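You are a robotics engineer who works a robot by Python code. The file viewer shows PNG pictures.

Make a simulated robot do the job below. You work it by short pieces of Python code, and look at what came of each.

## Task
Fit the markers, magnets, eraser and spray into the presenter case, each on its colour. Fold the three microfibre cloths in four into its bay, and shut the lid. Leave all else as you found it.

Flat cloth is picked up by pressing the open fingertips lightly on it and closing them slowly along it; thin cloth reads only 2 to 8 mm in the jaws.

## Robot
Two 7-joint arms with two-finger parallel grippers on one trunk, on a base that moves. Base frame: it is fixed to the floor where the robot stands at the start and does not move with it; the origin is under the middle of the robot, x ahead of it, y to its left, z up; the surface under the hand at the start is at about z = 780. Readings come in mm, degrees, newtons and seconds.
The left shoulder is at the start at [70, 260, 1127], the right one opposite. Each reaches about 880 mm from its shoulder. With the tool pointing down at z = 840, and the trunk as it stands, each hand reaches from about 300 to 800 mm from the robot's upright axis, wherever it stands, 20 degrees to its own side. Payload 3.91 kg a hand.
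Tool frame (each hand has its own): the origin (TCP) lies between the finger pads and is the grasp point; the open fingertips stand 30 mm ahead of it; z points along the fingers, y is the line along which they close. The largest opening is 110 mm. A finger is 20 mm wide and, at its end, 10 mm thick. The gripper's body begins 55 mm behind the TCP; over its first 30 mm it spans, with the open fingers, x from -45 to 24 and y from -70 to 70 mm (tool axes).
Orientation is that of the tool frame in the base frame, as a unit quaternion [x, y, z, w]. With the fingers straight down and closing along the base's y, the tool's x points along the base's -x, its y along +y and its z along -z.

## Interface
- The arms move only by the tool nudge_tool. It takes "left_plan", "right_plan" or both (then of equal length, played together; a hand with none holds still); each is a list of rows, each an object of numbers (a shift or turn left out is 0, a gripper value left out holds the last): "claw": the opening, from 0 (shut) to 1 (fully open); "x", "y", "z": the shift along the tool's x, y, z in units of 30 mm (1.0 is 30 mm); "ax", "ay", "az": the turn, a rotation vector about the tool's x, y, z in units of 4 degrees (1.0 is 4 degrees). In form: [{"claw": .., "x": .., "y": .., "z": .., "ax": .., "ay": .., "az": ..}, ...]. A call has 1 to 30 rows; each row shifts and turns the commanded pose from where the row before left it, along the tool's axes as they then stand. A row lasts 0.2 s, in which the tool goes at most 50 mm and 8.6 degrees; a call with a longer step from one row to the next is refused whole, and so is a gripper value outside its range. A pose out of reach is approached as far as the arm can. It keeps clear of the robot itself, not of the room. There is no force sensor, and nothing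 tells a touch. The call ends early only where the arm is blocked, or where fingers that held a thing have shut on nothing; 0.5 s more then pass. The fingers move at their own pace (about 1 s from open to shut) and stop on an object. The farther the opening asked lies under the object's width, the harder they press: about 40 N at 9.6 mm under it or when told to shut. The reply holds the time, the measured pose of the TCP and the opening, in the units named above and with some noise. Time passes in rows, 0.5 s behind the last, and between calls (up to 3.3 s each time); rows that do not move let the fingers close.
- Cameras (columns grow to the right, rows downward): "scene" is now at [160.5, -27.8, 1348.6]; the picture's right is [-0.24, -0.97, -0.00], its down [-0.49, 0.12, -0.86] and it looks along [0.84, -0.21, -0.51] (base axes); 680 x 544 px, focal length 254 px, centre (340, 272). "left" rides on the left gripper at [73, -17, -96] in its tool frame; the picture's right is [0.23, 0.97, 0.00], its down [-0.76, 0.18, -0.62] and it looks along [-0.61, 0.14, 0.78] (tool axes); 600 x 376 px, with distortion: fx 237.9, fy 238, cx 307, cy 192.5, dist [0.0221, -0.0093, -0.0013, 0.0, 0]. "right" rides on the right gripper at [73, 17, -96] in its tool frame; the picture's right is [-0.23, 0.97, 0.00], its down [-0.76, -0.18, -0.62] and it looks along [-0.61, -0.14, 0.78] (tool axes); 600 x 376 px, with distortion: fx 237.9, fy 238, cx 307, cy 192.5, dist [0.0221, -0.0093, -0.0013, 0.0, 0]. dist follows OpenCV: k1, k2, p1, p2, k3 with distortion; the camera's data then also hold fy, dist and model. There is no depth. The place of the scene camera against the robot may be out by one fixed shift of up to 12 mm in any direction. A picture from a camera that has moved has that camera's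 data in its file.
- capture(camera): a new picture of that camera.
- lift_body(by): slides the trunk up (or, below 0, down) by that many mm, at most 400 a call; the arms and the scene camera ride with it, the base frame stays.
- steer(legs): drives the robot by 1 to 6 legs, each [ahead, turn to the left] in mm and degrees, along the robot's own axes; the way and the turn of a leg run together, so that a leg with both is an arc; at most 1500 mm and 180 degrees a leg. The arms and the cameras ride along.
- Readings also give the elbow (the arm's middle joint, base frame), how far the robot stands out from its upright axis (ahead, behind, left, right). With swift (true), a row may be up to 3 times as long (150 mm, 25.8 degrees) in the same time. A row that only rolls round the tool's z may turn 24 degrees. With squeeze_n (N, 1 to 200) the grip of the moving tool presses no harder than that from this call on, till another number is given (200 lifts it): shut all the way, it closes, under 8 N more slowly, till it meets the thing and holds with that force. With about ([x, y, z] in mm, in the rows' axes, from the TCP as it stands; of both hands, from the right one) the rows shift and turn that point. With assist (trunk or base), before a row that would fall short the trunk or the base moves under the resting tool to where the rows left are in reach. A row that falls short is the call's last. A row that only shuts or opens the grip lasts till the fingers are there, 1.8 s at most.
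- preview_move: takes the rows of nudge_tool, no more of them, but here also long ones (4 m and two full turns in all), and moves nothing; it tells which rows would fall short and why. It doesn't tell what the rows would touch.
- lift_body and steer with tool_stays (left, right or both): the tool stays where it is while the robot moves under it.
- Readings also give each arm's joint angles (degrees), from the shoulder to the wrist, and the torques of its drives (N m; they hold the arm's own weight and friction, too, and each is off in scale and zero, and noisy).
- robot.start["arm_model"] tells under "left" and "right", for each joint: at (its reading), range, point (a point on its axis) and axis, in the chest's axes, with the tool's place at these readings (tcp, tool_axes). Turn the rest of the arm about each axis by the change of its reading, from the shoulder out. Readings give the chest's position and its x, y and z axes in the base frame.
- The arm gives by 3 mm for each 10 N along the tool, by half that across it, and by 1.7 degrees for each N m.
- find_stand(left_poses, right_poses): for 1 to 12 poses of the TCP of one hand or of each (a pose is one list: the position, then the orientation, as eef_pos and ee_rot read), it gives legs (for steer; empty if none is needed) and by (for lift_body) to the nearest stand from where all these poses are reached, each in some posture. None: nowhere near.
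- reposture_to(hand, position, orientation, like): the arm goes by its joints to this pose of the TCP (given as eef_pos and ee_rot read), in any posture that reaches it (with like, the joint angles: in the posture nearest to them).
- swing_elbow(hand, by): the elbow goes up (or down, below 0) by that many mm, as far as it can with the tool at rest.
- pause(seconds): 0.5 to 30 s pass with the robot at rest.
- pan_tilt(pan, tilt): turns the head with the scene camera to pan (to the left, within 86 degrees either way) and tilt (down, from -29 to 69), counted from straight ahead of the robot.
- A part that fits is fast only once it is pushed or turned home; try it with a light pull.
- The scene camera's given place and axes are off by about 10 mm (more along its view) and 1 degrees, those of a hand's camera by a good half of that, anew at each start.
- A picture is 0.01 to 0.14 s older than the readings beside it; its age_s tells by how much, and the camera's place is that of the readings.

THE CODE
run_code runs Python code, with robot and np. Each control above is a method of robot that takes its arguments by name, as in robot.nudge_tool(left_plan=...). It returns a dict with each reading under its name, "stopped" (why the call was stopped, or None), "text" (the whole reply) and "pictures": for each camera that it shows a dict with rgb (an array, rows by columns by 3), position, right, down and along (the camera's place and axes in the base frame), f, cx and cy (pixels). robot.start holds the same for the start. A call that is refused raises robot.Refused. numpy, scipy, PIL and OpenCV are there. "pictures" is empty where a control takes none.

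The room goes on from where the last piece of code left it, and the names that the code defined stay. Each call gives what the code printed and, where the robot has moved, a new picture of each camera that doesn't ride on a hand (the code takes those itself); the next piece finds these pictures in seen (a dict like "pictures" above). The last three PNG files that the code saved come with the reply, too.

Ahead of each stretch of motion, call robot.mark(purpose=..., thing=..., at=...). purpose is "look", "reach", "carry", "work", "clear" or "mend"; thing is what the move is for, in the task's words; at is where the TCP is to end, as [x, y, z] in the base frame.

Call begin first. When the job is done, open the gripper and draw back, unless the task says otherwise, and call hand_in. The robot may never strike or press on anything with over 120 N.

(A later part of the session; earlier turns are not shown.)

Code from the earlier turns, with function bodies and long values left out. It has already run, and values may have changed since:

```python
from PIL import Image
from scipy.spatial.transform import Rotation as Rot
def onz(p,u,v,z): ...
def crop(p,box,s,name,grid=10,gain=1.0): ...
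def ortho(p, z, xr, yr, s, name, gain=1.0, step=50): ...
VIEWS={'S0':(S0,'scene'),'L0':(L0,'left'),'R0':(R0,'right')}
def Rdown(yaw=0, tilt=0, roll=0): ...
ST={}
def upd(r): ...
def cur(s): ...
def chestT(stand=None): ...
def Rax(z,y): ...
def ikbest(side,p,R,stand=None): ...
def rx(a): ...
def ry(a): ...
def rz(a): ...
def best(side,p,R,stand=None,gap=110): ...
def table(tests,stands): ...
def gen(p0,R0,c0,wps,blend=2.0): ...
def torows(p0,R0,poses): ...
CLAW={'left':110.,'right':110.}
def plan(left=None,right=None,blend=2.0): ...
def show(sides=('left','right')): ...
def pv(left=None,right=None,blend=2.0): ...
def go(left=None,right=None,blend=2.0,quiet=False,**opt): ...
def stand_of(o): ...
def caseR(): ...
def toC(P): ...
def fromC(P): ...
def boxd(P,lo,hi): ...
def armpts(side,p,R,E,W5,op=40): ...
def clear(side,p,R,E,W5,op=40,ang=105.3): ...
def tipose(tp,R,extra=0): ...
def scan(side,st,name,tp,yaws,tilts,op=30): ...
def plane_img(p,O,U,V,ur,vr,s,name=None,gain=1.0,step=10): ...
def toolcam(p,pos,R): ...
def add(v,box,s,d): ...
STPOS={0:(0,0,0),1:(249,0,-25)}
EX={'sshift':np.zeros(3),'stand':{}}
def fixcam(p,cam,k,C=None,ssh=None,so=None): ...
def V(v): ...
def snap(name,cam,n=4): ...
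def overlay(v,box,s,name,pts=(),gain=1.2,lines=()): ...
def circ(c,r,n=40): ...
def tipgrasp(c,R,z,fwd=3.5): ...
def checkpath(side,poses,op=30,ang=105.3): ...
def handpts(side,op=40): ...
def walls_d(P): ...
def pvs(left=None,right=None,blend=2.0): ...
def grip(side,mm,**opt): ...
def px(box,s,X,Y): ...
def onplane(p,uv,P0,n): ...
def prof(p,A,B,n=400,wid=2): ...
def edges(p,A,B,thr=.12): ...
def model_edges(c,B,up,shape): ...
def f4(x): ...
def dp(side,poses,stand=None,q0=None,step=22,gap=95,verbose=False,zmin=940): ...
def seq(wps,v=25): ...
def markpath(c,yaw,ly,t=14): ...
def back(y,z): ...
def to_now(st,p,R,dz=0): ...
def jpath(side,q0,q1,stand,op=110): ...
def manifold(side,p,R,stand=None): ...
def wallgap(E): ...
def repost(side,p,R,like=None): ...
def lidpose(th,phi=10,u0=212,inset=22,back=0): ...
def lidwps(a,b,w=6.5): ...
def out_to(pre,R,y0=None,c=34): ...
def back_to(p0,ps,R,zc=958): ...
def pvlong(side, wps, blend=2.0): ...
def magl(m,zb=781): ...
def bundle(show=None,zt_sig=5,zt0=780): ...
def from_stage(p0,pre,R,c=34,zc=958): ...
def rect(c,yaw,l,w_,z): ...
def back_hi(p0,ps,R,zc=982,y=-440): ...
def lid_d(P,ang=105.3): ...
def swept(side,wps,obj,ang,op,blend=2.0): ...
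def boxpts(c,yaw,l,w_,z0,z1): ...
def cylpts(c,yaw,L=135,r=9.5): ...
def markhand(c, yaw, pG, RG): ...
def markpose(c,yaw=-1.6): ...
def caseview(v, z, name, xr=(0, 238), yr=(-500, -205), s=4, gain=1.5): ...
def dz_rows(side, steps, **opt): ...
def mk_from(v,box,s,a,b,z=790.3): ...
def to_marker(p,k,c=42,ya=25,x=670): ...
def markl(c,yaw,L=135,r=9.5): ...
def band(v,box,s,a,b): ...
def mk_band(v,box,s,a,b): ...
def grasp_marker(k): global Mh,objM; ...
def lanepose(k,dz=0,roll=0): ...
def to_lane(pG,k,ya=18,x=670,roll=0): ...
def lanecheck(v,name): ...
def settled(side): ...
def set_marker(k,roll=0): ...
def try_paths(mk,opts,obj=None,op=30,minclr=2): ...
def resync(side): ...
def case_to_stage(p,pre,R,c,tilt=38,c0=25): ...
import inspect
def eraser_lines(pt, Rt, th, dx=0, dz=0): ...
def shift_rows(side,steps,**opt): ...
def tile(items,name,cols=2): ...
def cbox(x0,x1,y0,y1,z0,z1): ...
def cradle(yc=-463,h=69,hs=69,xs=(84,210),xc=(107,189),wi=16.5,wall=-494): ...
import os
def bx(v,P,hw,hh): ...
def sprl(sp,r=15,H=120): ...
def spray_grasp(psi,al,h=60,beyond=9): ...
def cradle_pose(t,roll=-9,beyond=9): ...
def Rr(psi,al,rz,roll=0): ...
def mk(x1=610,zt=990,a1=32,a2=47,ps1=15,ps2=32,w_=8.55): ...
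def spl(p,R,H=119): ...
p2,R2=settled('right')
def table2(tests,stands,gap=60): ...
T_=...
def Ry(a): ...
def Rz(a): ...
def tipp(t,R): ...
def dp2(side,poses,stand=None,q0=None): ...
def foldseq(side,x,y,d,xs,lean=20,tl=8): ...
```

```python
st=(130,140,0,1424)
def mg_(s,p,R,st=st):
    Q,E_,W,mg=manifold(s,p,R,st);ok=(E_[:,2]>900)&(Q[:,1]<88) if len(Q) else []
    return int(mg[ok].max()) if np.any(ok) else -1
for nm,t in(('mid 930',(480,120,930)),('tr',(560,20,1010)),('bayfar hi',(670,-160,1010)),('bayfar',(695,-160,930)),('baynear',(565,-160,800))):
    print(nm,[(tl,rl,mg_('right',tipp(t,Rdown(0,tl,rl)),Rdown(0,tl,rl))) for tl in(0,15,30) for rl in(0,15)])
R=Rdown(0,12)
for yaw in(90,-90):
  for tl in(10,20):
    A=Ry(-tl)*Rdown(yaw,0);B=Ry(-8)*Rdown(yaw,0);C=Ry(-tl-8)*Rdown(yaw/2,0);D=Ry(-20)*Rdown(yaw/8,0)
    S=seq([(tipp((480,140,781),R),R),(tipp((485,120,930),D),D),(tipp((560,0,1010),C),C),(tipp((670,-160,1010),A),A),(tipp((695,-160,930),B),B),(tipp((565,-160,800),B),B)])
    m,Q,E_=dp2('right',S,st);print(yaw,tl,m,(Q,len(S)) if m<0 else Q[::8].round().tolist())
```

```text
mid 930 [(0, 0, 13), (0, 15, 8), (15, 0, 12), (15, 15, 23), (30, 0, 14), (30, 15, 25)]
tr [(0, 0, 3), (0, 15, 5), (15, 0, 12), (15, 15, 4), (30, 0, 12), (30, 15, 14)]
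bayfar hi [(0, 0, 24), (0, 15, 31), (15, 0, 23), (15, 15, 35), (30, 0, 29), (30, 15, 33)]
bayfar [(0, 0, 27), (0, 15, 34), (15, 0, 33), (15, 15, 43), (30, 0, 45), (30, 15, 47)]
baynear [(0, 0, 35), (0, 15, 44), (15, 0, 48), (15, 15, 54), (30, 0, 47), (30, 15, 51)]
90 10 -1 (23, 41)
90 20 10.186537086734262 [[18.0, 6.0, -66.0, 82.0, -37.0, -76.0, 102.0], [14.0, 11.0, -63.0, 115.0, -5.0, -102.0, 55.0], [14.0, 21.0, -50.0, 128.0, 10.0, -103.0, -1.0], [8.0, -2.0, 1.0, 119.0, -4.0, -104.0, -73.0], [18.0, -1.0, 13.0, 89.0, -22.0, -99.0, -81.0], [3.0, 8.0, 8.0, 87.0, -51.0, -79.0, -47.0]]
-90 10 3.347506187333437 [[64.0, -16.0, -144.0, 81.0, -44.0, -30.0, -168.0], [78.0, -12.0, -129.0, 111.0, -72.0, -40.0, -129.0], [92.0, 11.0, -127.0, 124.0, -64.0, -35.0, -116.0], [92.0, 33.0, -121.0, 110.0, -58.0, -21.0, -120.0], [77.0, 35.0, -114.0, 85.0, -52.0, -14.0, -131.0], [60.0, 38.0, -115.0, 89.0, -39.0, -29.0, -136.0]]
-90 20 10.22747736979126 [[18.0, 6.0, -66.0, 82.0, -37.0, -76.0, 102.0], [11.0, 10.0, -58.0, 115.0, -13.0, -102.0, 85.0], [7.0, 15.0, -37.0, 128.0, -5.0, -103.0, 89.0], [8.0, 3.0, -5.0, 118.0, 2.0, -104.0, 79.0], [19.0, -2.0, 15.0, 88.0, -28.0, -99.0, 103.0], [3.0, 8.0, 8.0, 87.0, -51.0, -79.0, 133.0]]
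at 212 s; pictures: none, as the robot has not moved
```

```python
a=ortho(V('S2'),782.5,(270,700),(-60,660),1.6,'a.png',gain=1.2)
b=ortho(V('S3'),782.5,(270,700),(-60,660),1.6,'b.png',gain=1.2)
resync('right');resync('left')
pl,Rl=to_now(st,(465,248,950),Rdown(-90,8));pr,Rr_=to_now(st,(465,35,950),Rdown(90,8));print(pl,pr)
p0,R0=cur('right');z0=R0.as_matrix()[:,2]
wr=[dict(p=p0+[-8,3,42],v=22),dict(p=(625,-450,950),R=Rdown(10,24)),dict(p=(610,-230,960),R=Rdown(55,18),c=50),dict(p=pr,R=Rr_,c=64)]
wl=[dict(n=5),dict(p=(600,290,975),R=Rdown(-60,22),c=50),dict(p=pl,R=Rl,c=64)]
print(pvs(left=wl,right=wr));print(swept('right',wr,None,105.3,35),swept('right',wr[1:],None,105.3,64))
```

```text
[581.44721117 206.71396127 950.        ] [604.49447897  -5.03547425 950.        ]
18 every row is in reach
[86.8, 4.3] [86.0, -1.5]
at 212 s; pictures: scene, a.png, b.png
```

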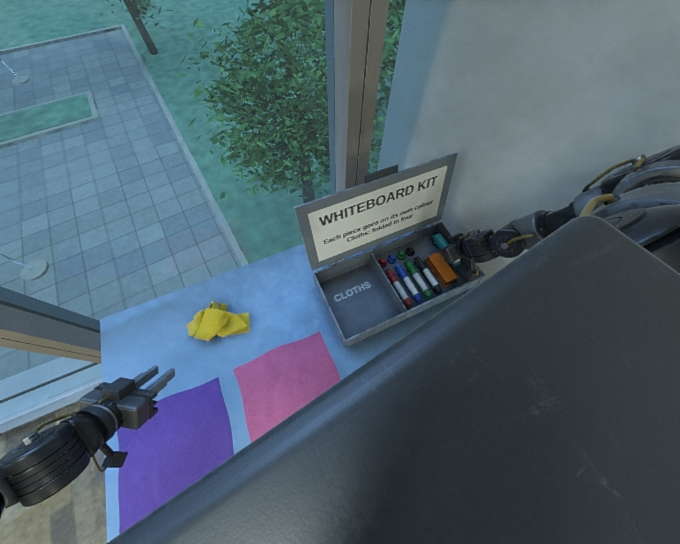

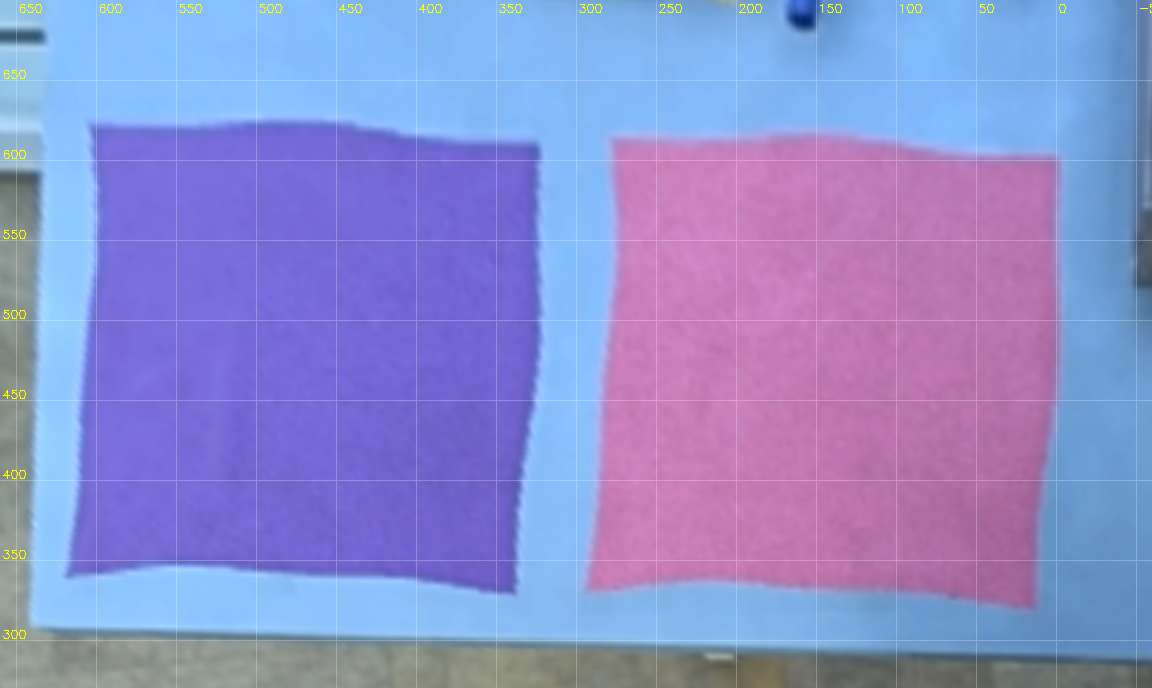

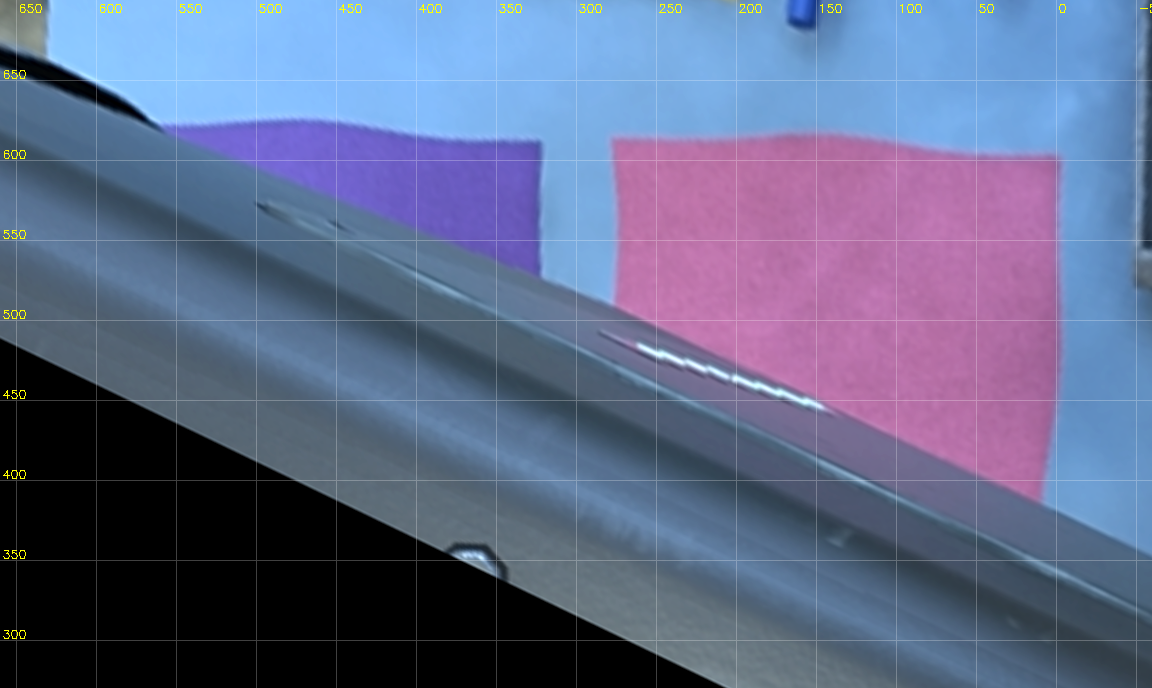

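```python
def drive(p,legs,n=10):
    x,y,h=p;out=[]
    for a,t in legs:
        for i in range(n):
            hm=np.radians(h+t/n/2);x+=a/n*np.cos(hm);y+=a/n*np.sin(hm);h+=t/n;out.append((x,y,h))
    return np.array(out)
from scipy.optimize import least_squares
now=(260.1,63.2,6.1)
for goal in[(130,105,4),(125,115,2),(120,125,0)]:
    r=least_squares(lambda v:drive(now,[[v[0],v[1]],[v[0],v[2]]])[-1]-goal,[-70,-40,40]);v=r.x;D=drive(now,[[v[0],v[1]],[v[0],v[2]]]);print(goal,v.round(1),D[[4,7,9,11]].round().tolist())
def pinchpair(c,yaw,half,tl=8):
    u=Rz(yaw).apply([0,1,0]);return {'left':(np.array([*c,781.])+half*u,Rdown(yaw-90,tl)),'right':(np.array([*c,781.])-half*u,Rdown(yaw+90,tl))}
for st_,c in[((125,115,2,1424),(466,145.5)),((125,115,25,1424),(475.5,471)),((125,115,35,1424),(475.5,471)),((125,115,45,1424),(475.5,471))]:
    P=pinchpair(c,-2.8,108);print(st_,[(s,[mg_(s,tipp(t+[0,0,dz],R),R,st_) for dz in(0,70,145)]) for s,(t,R) in P.items()])
print({k:v for k,v in ST.items() if 'out' in k or 'stand' in k})
```

```text
(130, 105, 4) [-70.2 -46.8  44.7] [[225.0, 67.0, -17.0], [206.0, 75.0, -31.0], [195.0, 83.0, -41.0], [184.0, 92.0, -32.0]]
(125, 115, 2) [-74.7 -52.1  48. ] [[223.0, 68.0, -20.0], [204.0, 78.0, -36.0], [192.0, 88.0, -46.0], [181.0, 98.0, -36.0]]
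(120, 125, 0) [-79.4 -56.7  50.6] [[221.0, 69.0, -22.0], [201.0, 81.0, -39.0], [190.0, 92.0, -51.0], [178.0, 103.0, -41.0]]
(125, 115, 2, 1424) [('left', [37, 32, 27]), ('right', [36, 31, 26])]
(125, 115, 25, 1424) [('left', [36, 33, 30]), ('right', [15, 16, 15])]
(125, 115, 35, 1424) [('left', [25, 30, 28]), ('right', [26, 25, 24])]
(125, 115, 45, 1424) [('left', [-1, 17, 22]), ('right', [34, 31, 27])]
{'stands out': [420.0, 280.0, 670.0, 680.0], "right joints allow a turn about the tool's z of": [90.0, -270.0], "left joints allow a turn about the tool's z of": [230.0, -100.0]}
at 212 s; pictures: none, as the robot has not moved
```

```python
goal=(122,110,2)
r=least_squares(lambda v:drive(now,[[-66,-22],[v[0],v[1]],[v[0],v[2]]])[-1]-goal,[-45,-30,45]);v=r.x
legs=[[-66.,-22.],[float(v[0]),float(v[1])],[float(v[0]),float(v[2])]];D=drive(now,legs);print(legs,D[[4,9,14,19,24,29]].round().tolist())
st=(*goal,1424);P=pinchpair((466,145.5),-2.8,108)
tg={s:to_now(st,tipp(t+[0,0,140],R),R) for s,(t,R) in P.items()};print({s:v[0].round() for s,v in tg.items()})
wr=[dict(p=p0+[-8,3,42],v=22),dict(p=(625,-450,950),R=Rdown(10,24)),dict(p=(612,-230,962),R=Rdown(55,18),c=50),dict(p=tg['right'][0],R=tg['right'][1],c=64)]
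wl=[dict(n=5),dict(p=(600,300,975),R=Rdown(-60,22),c=50),dict(p=tg['left'][0],R=tg['left'][1],c=64)]
t=pvs(left=wl,right=wr);print(t);assert 'every row' in t
robot.mark(purpose='reach',thing='pink cloth',at=[float(v) for v in tipp(*P['right'])])
go(left=wl,right=wr)
snap('S12','scene');caseview('S12',55,'a.png')
```

```text
[[-66.0, -22.0], [-43.0574984826578, -36.10841329536214], [-43.0574984826578, 54.008413295355076]] [[227.0, 63.0, -5.0], [195.0, 69.0, -16.0], [175.0, 78.0, -34.0], [160.0, 92.0, -52.0], [143.0, 106.0, -25.0], [122.0, 110.0, 2.0]]
{'left': array([598., 236., 951.]), 'right': array([603.,  12., 951.])}
18 every row is in reach
left rows 18 miss [0.1, 0.6, -0.1] 0.49
right rows 18 miss [-0.1, -0.4, 1.5] 0.17
left p [597.9, 236.5, 950.6] z [-0.004, -0.135, -0.991] y [1.0, 0.026, -0.007] open 64.6 
   q [62.0, 26.9, -99.0, 114.2, -71.3, -29.9, 77.3] el [592.0, 506.0, 1254.0] 
   tq [17.65, 0.53, 6.16, 3.77, 0.4, 0.09, 0.05]
right p [603.2, 11.2, 952.2] z [-0.004, 0.141, -0.99] y [-1.0, -0.023, 0.001] open 63.8 
   q [64.4, 18.2, -104.8, 115.2, -70.2, -33.0, 97.1] el [695.0, -242.0, 1257.0] 
   tq [19.74, -0.37, 6.16, 2.69, 0.26, 0.01, -0.02]
t 215.6 base [259.3, 58.4, 6.1] chest [260.3, 62.9, 1423.4] stopped None
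at 216 s; pictures: scene, a.png
```

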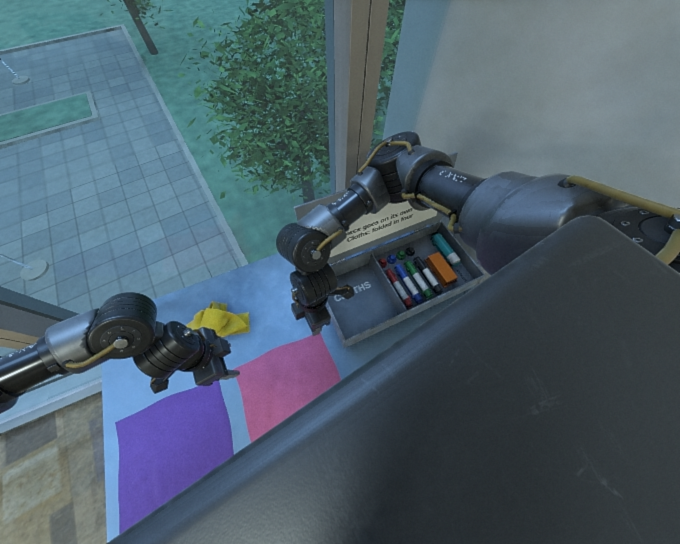

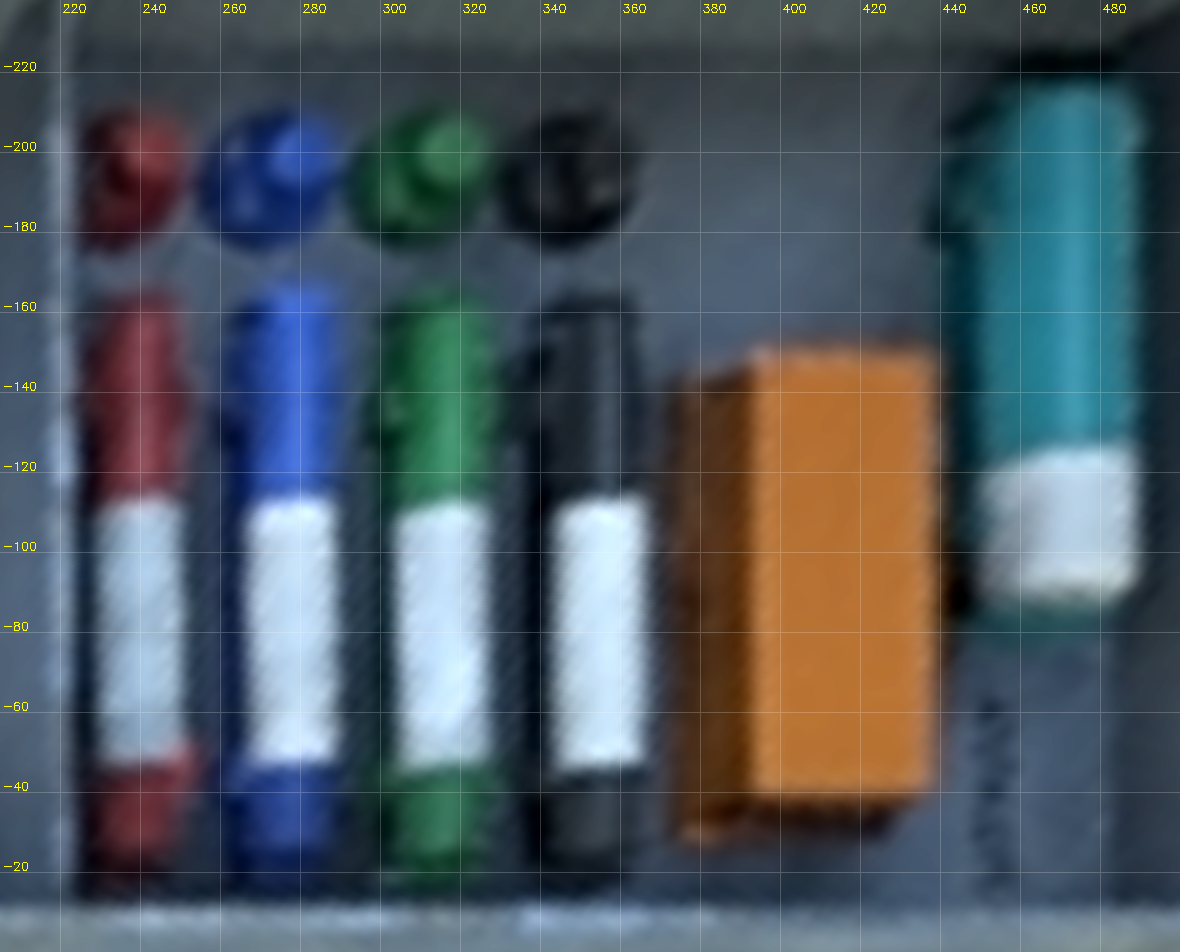

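```python
r=upd(robot.steer(legs=legs));print(r['stopped']);show()
r=upd(robot.pan_tilt(pan=0,tilt=62))
def newstand():
    x,y,_=ST['chest position'];h=np.degrees(np.arctan2(ST['chest axes'][0][1],ST['chest axes'][0][0]));STPOS[max(STPOS)+1]=(x,y,h);print('stand',STPOS[max(STPOS)])
newstand();snap('S13','scene');ortho(V('S13'),782.5,(270,900),(-300,660),1.2,'a.png')
snap('L18','left');snap('R55','right')
Image.fromarray(np.vstack([VIEWS['L18'][0]['rgb'],VIEWS['R55'][0]['rgb']])).resize((900,1128)).save('b.png')
```

```text
None
left p [472.9, 255.4, 950.2] z [-0.015, -0.135, -0.991] y [0.999, -0.052, -0.008] open 64.6 
   q [61.9, 26.8, -98.9, 114.1, -71.3, -29.9, 77.3] el [488.0, 525.0, 1254.0] 
   tq [17.96, -0.29, 6.0, 3.74, 0.28, 0.04, 0.06]
right p [460.2, 31.0, 952.0] z [0.005, 0.142, -0.99] y [-0.998, 0.057, 0.003] open 63.8 
   q [64.3, 18.3, -104.7, 115.2, -70.3, -33.0, 97.1] el [531.0, -228.0, 1257.0] 
   tq [20.08, -0.49, 5.95, 2.41, 0.27, -0.02, -0.05]
t 221.4 base [119.9, 110.3, 1.7] chest [122.5, 109.4, 1423.4] stopped None
stand (122.3, 110.1, np.float64(1.6503222161908135))
at 223 s; pictures: scene, a.png, b.png
```

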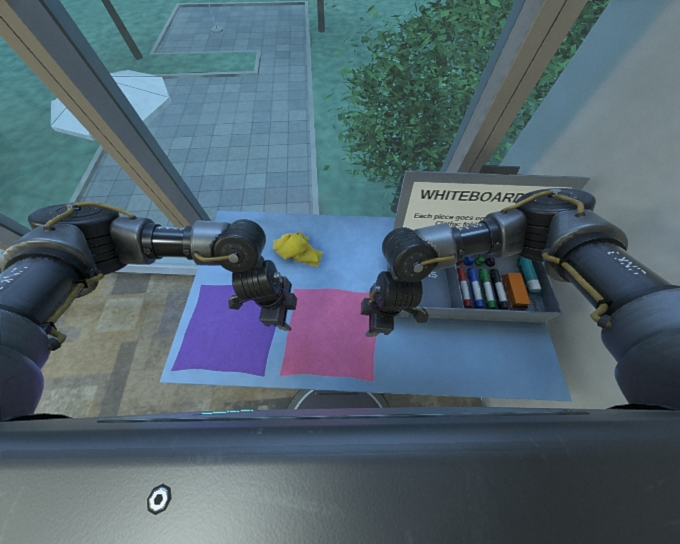

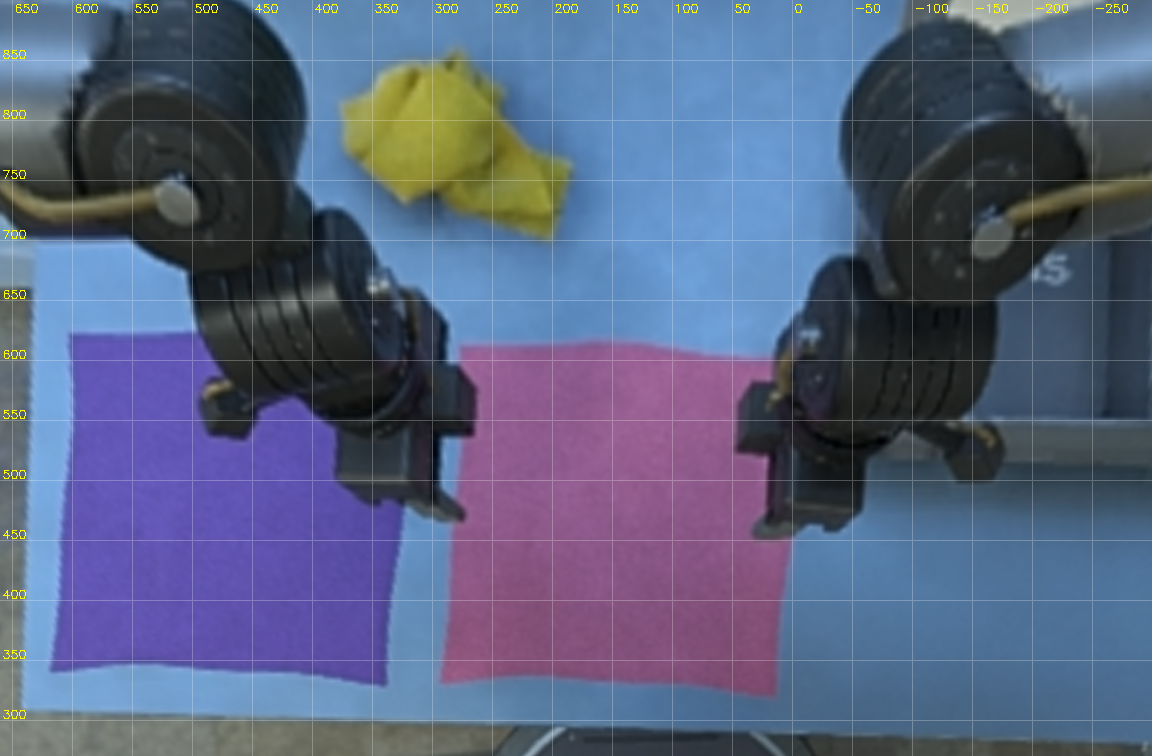

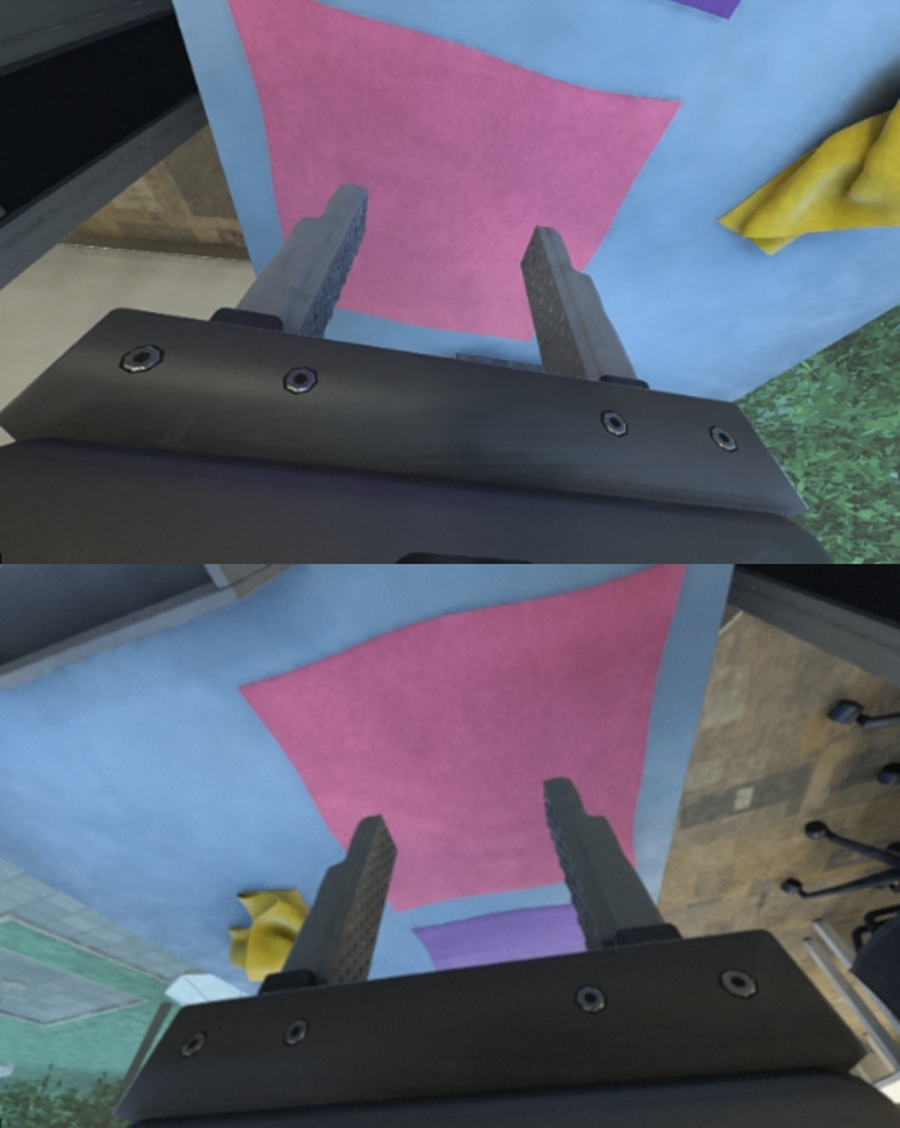

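```python
P=pinchpair((466,145.5),-2.8,108,tl=0)
for s in('left','right'): resync(s)
W={s:[dict(p=tipp(t+[0,0,22],R),R=R),dict(p=tipp(t+[0,0,-0.3],R),v=10)] for s,(t,R) in P.items()}
t=pvs(**W);print(t);assert 'every row' in t
robot.mark(purpose='reach',thing='pink cloth',at=[float(v) for v in tipp(*P['right'])])
go(**W)
def both(nl,nr,name,box=(100,0,500,290),s=2.2,g=1.2):
    snap(nl,'left');snap(nr,'right');tile([(nl,box,s,g),(nr,box,s,g)],name,cols=1);os.remove('_t.png')
both('L19','R56','a.png')
for s in('left','right'): p,R=settled(s);print(s,'tip',(p+30*R.as_matrix()[:,2]).round(1))
```

```text
7 every row is in reach
left rows 7 miss [-0.4, 0.9, 0.8] 0.12
right rows 7 miss [0.5, 0.4, 0.9] 0.17
left p [470.9, 254.3, 811.5] z [0.001, -0.001, -1.0] y [0.999, -0.048, 0.001] open 60.7 
   q [50.6, 18.5, -106.0, 87.5, -57.7, -35.7, 59.4] el [461.0, 471.9, 1183.0] 
   tq [15.55, -0.75, 4.53, 3.34, 0.18, -0.15, 0.02]
right p [461.2, 38.0, 811.6] z [0.003, -0.0, -1.0] y [-0.999, 0.048, -0.003] open 63.8 
   q [52.5, 9.8, -111.6, 85.3, -58.1, -34.6, 77.2] el [493.0, -175.0, 1184.0] 
   tq [18.21, -3.25, 4.41, 2.53, -0.11, 0.1, 0.11]
t 224.7 base [119.9, 110.2, 1.6] chest [121.6, 110.1, 1423.1] stopped None
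left tip [471.1 253.2 781.4]
right tip [460.6  37.4 781.6]
at 225 s; pictures: scene, a.png
```

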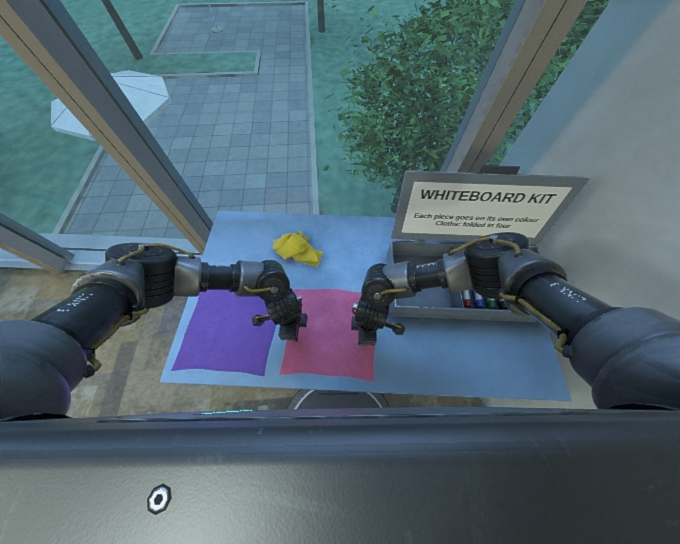

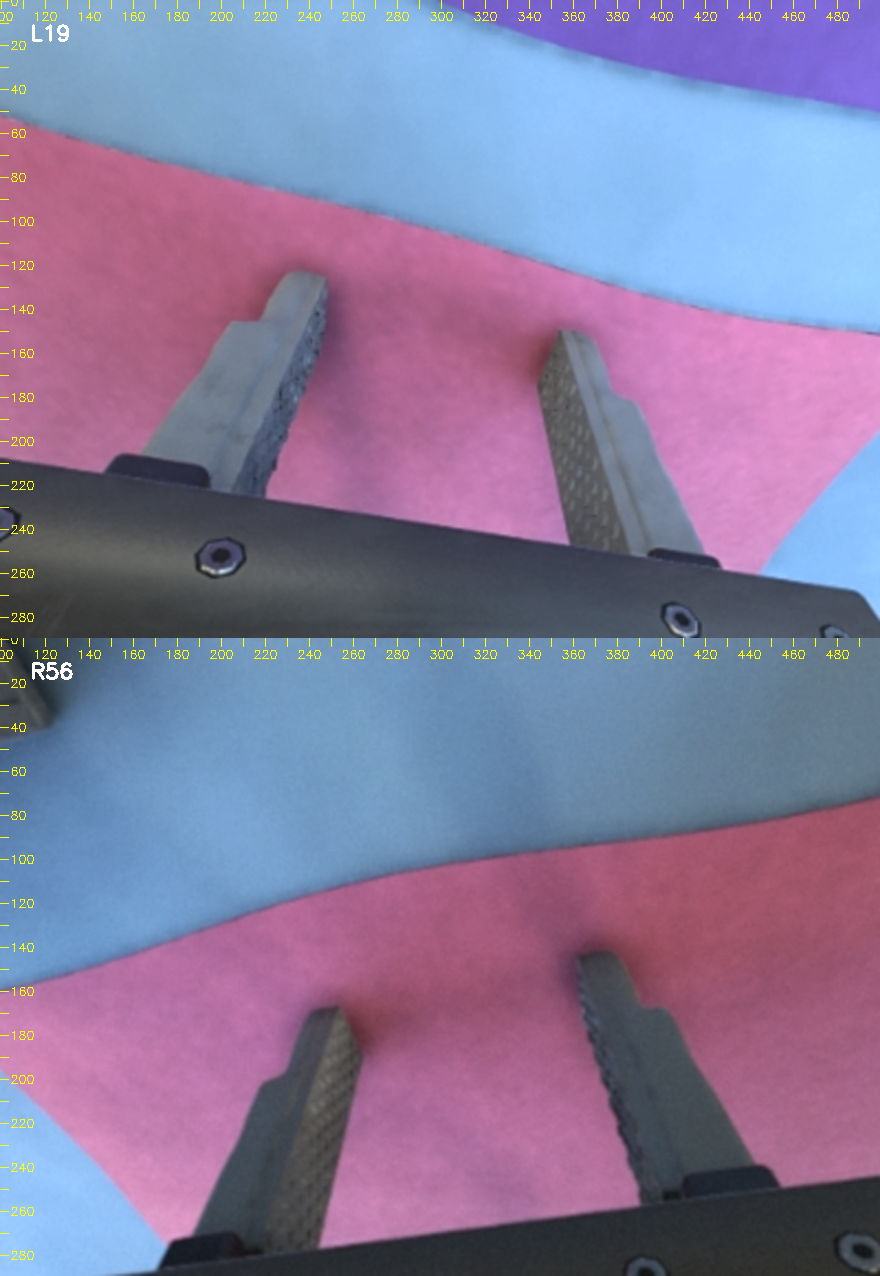

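```python
def pinch(sides,n=10,dz=-0.8,squeeze=30,shift=None):
    kw={}
    for s in sides:
        R=cur(s)[1];c0=ST[s+'_opening'];rows=[]
        for i in range(1,n+1):
            d=np.array([0,0,dz/2 if i<=2 else (0.02 if i%2 else -0.02)])
            if shift is not None and s in shift: d=d+np.array(shift[s])/n
            rows.append(dict(zip('xyz',(float(v) for v in R.inv().apply(d)/30)),claw=max(0.,float(c0*(1-i/n)/110))))
        rows.append(dict(claw=0.));kw[s+'_plan']=rows;CLAW[s]=0
    r=upd(robot.nudge_tool(**kw,squeeze_n=squeeze));print('pinch',{s:(ST[s+'_opening'],ST[s+'_eef_pos']) for s in sides},r['stopped'],ST['clock'])
robot.mark(purpose='work',thing='pink cloth',at=[float(v) for v in tipp(*P['right'])])
pinch(['left','right'])
both('L20','R57','a.png',box=(0,0,600,290),s=2)
snap('S14','scene');ortho(V('S14'),782.5,(270,700),(-100,400),2,'b.png')
```

```text
pinch {'left': (2.4, [470.9, 253.6, 811.5]), 'right': (2.7, [460.7, 38.7, 811.6])} None 248.1
at 248 s; pictures: scene, a.png, b.png
```

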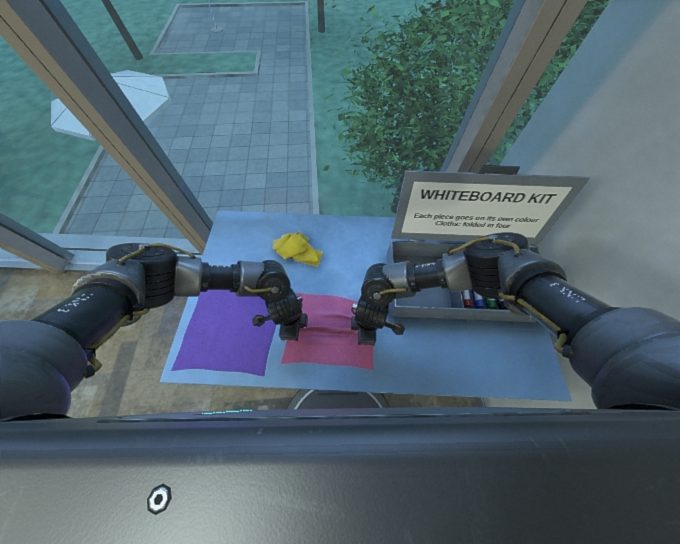

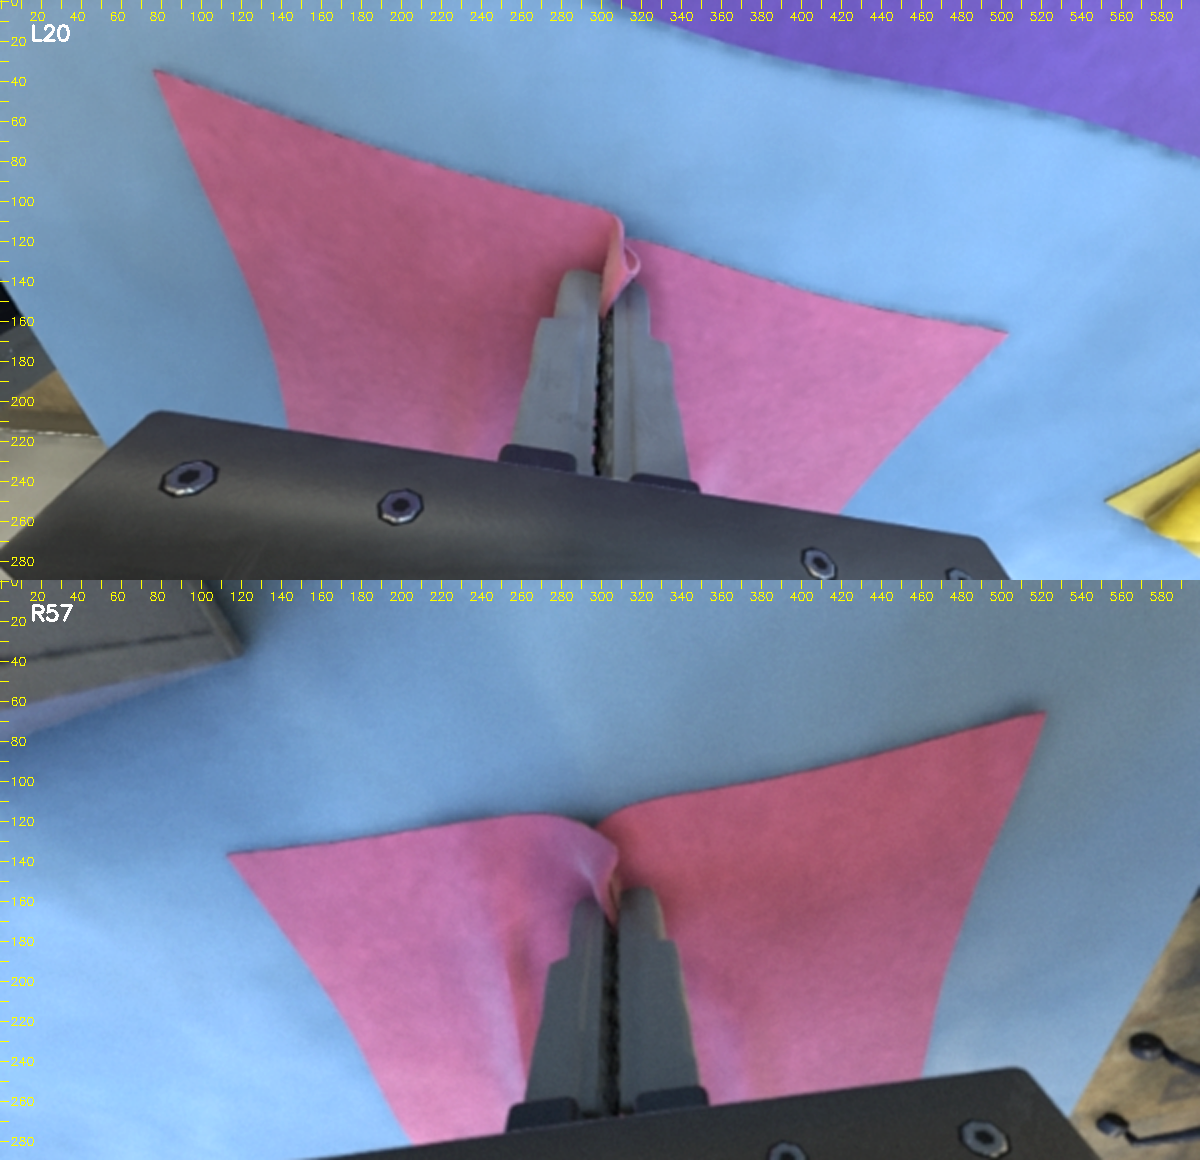

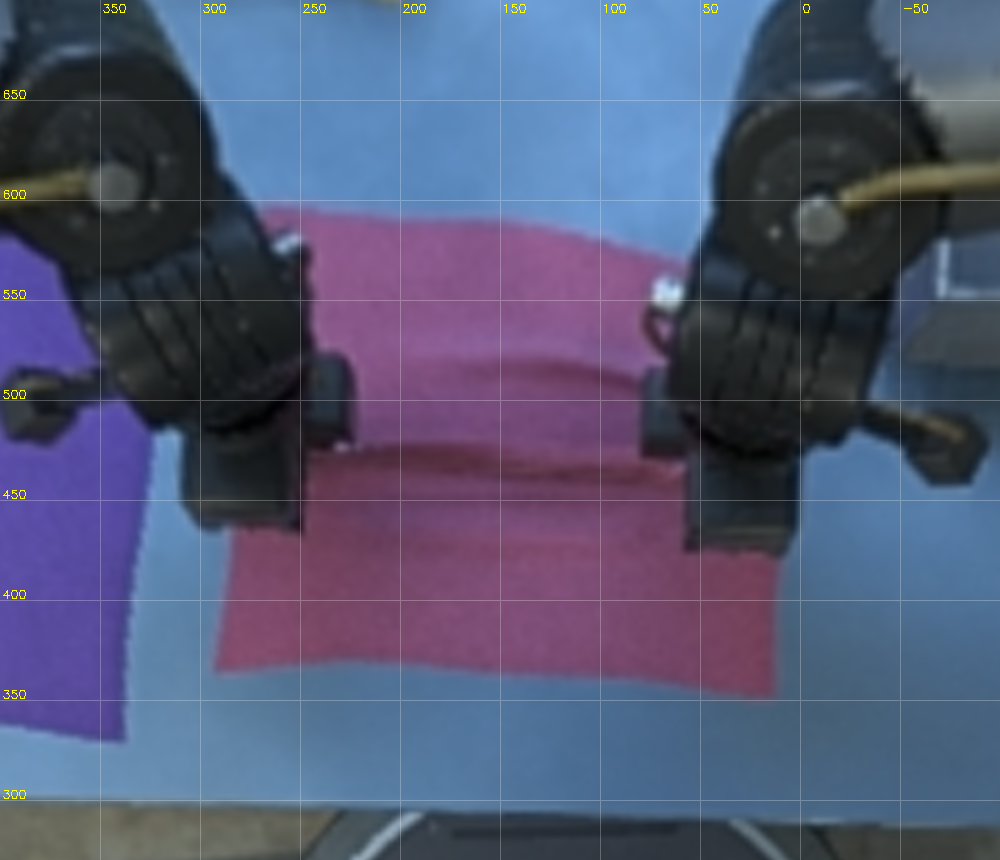

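```python
for v,uv in(('L20',[(77,35),(503,165)]),('R57',[(114,137),(522,66)])):
    print(v,[onz(V(v),*u,782).round(1).tolist() for u in uv])
a=ortho(V('L20'),782,(330,630),(150,320),3,'a.png');b=ortho(V('R57'),782,(330,630),(-30,140),3,'b.png')
Image.fromarray(np.hstack([np.array(Image.open('a.png')),np.array(Image.open('b.png'))])).save('a.png');os.remove('b.png')
tile([('L20',(260,90,360,190),6,1.2),('R57',(250,100,350,200),6,1.2)],'c.png');os.remove('_t.png')
```

```text
L20 [[364.3, 291.3, 782.0], [598.5, 266.9, 782.0]]
R57 [[560.5, -11.8, 782.0], [349.7, 10.7, 782.0]]
at 248 s; pictures: a.png, c.png
```

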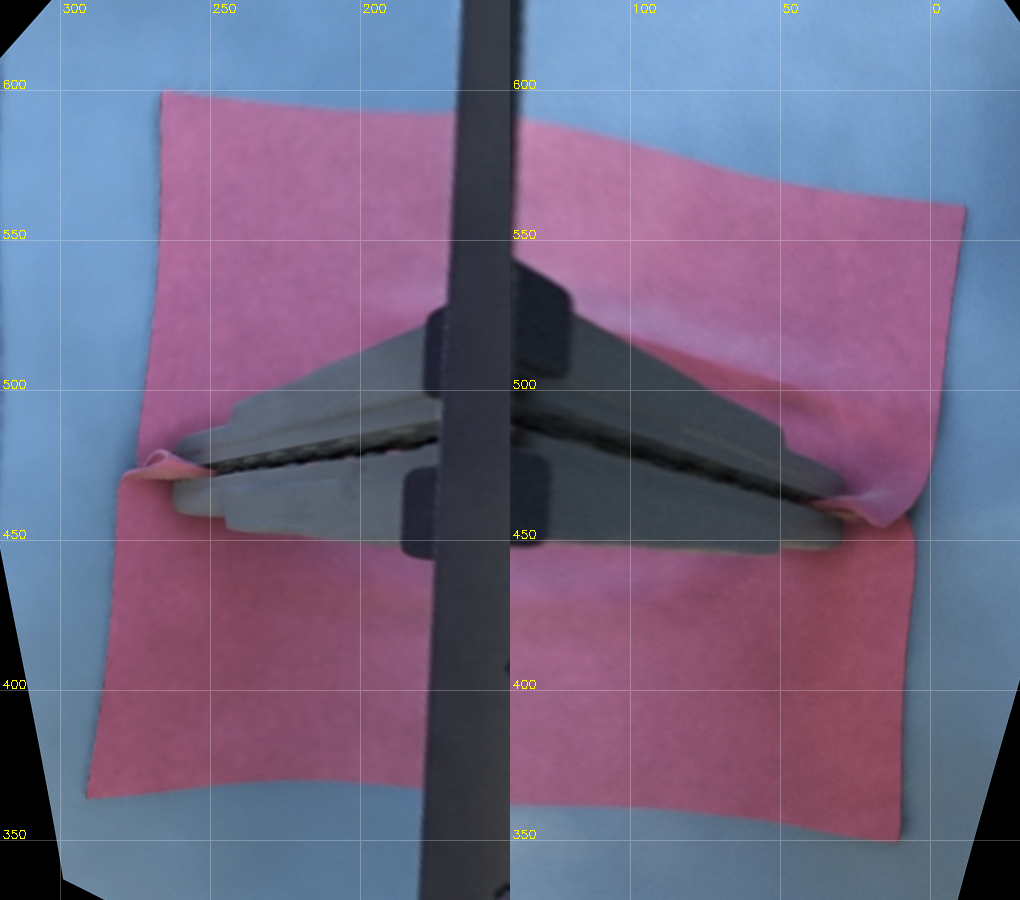

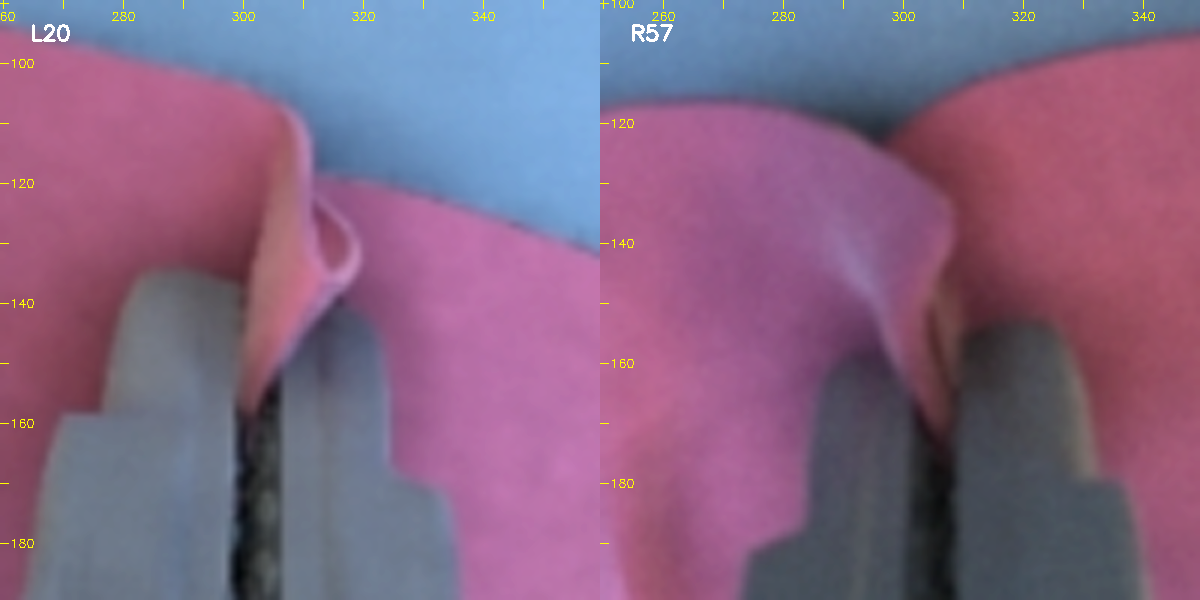

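```python
def rows_w(side,steps):
    R=cur(side)[1];out=[]
    for d,c in steps:
        r=dict(zip('xyz',(float(v) for v in R.inv().apply(d)/30)))
        if c is not None: r['claw']=c/110;CLAW[side]=c
        out.append(r)
    return out
u=Rz(-2.8).apply([1,0,0])
robot.mark(purpose='mend',thing='pink cloth',at=[float(v) for v in cur('left')[0]+10.5*u])
t0=ST['clock']
r=upd(robot.nudge_tool(left_plan=rows_w('left',[([0,0,3],24),([0,0,2],None),([0,0,0.5],None),(10.5*u,None),([0,0,-4],None),([0,0,-2.2],None),([0,0,0],None)])));print(r['stopped'],ST['clock']-t0,ST['left_opening'],ST['left_eef_pos'])
r=upd(robot.nudge_tool(left_plan=[dict(claw=0)]));CLAW['left']=0;print(r['stopped'],ST['clock']-t0,ST['left_opening'],ST['left_eef_pos'])
snap('L21','left');ortho(V('L21'),782,(330,630),(150,320),3,'a.png');crop(V('L21'),(250,80,370,200),6,'b.png')
```

```text
None 1.5 24.3 [481.7, 253.6, 811.4]
None 2.700000000000017 2.6 [482.2, 253.1, 811.5]
at 251 s; pictures: scene, a.png, b.png
```

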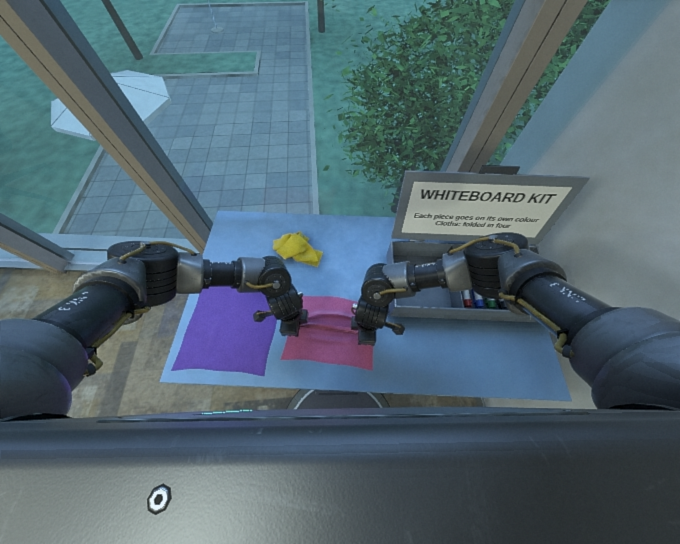

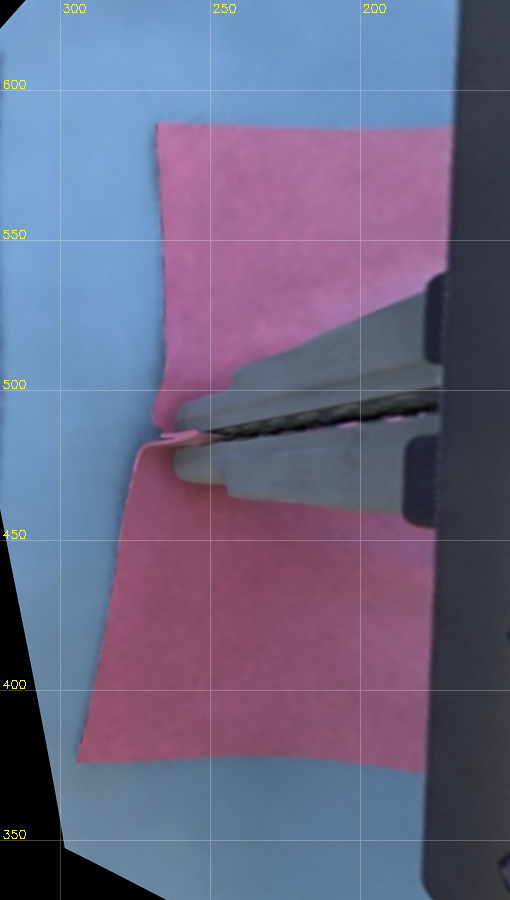

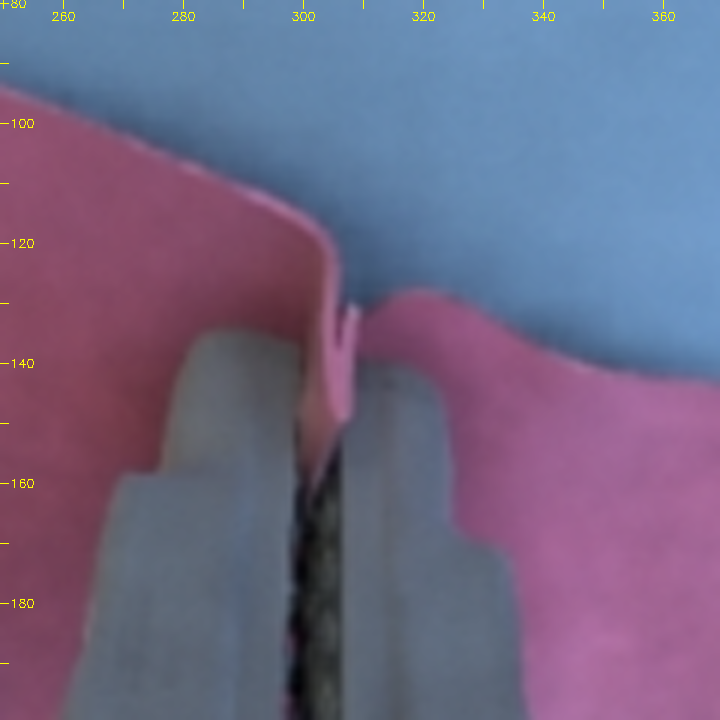

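```python
def pair(c,th,half,z,tl=0,lean=0):
    u=Rz(th).apply([0,1,0]);o={}
    for s,sg in(('left',1),('right',-1)):
        R=Rz(th)*Ry(lean)*Rdown(-90*sg,tl);o[s]=(tipp(np.array([c[0],c[1],z])+sg*half*u,R),R)
    return o
stn=(122.3,110.1,1.65,1424)
def pm(PP,st=stn): return [mg_(s,*PP[s],st) for s in('left','right')]
for th in(-35,-45,-60,-75):
    d=Rz(th).apply([1,0,0])[:2]
    for cx in(490,520):
        c=np.array([cx,125.])
        print(th,cx,'+d',pm(pair(c-60*d,th,110,905,8)),pm(pair(c+65*d,th,110,790,8,15)),'-d',pm(pair(c+60*d,th,110,905,8)),pm(pair(c-65*d,th,110,790,8,-15)),'pinch2',pm(pair(c,th+90,48,783,16)),pm(pair(c,th+90,48,900,16)),pm(pair(c,th+90,48,1000,16,-15)))
for h in(2,-15,-25,-35):
    s_=(122.3,110.1,h,1424);print(h,[pm(pair(fromC([x,-107,0])[:2],-1.6,48,z,16,ln),s_) for x,z,ln in((60,1000,-15),(160,1000,-15),(185,905,-8),(55,810,-5))])
```

```text
-35 490 +d [29, 15] [10, 39] -d [28, 27] [48, 30] pinch2 [40, 25] [22, 28] [1, 34]
-35 520 +d [28, 21] [-1, 39] -d [27, 27] [47, 33] pinch2 [39, 21] [23, 27] [5, 35]
-45 490 +d [28, 12] [5, 41] -d [25, 24] [46, 25] pinch2 [42, 28] [27, 31] [3, 30]
-45 520 +d [28, 12] [-1, 40] -d [23, 25] [45, 28] pinch2 [41, 26] [29, 30] [3, 35]
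-60 490 +d [27, 11] [-1, 45] -d [19, 13] [42, 21] pinch2 [43, 33] [31, 32] [6, 24]
-60 520 +d [27, 11] [-1, 44] -d [16, 12] [42, 22] pinch2 [41, 31] [33, 32] [15, 29]
-75 490 +d [26, 9] [-1, 42] -d [12, 13] [38, 18] pinch2 [42, 37] [33, 33] [14, 20]
-75 520 +d [26, 10] [-1, 45] -d [7, 11] [35, 19] pinch2 [41, 36] [34, 34] [18, 24]
2 [[1, 26], [-1, 38], [-1, 41], [-1, 48]]
-15 [[18, 38], [20, 37], [12, 36], [15, 41]]
-25 [[25, 37], [31, 35], [30, 13], [28, 32]]
-35 [[26, 34], [31, 16], [38, -1], [40, 12]]
at 251 s; pictures: none, as the robot has not moved
```

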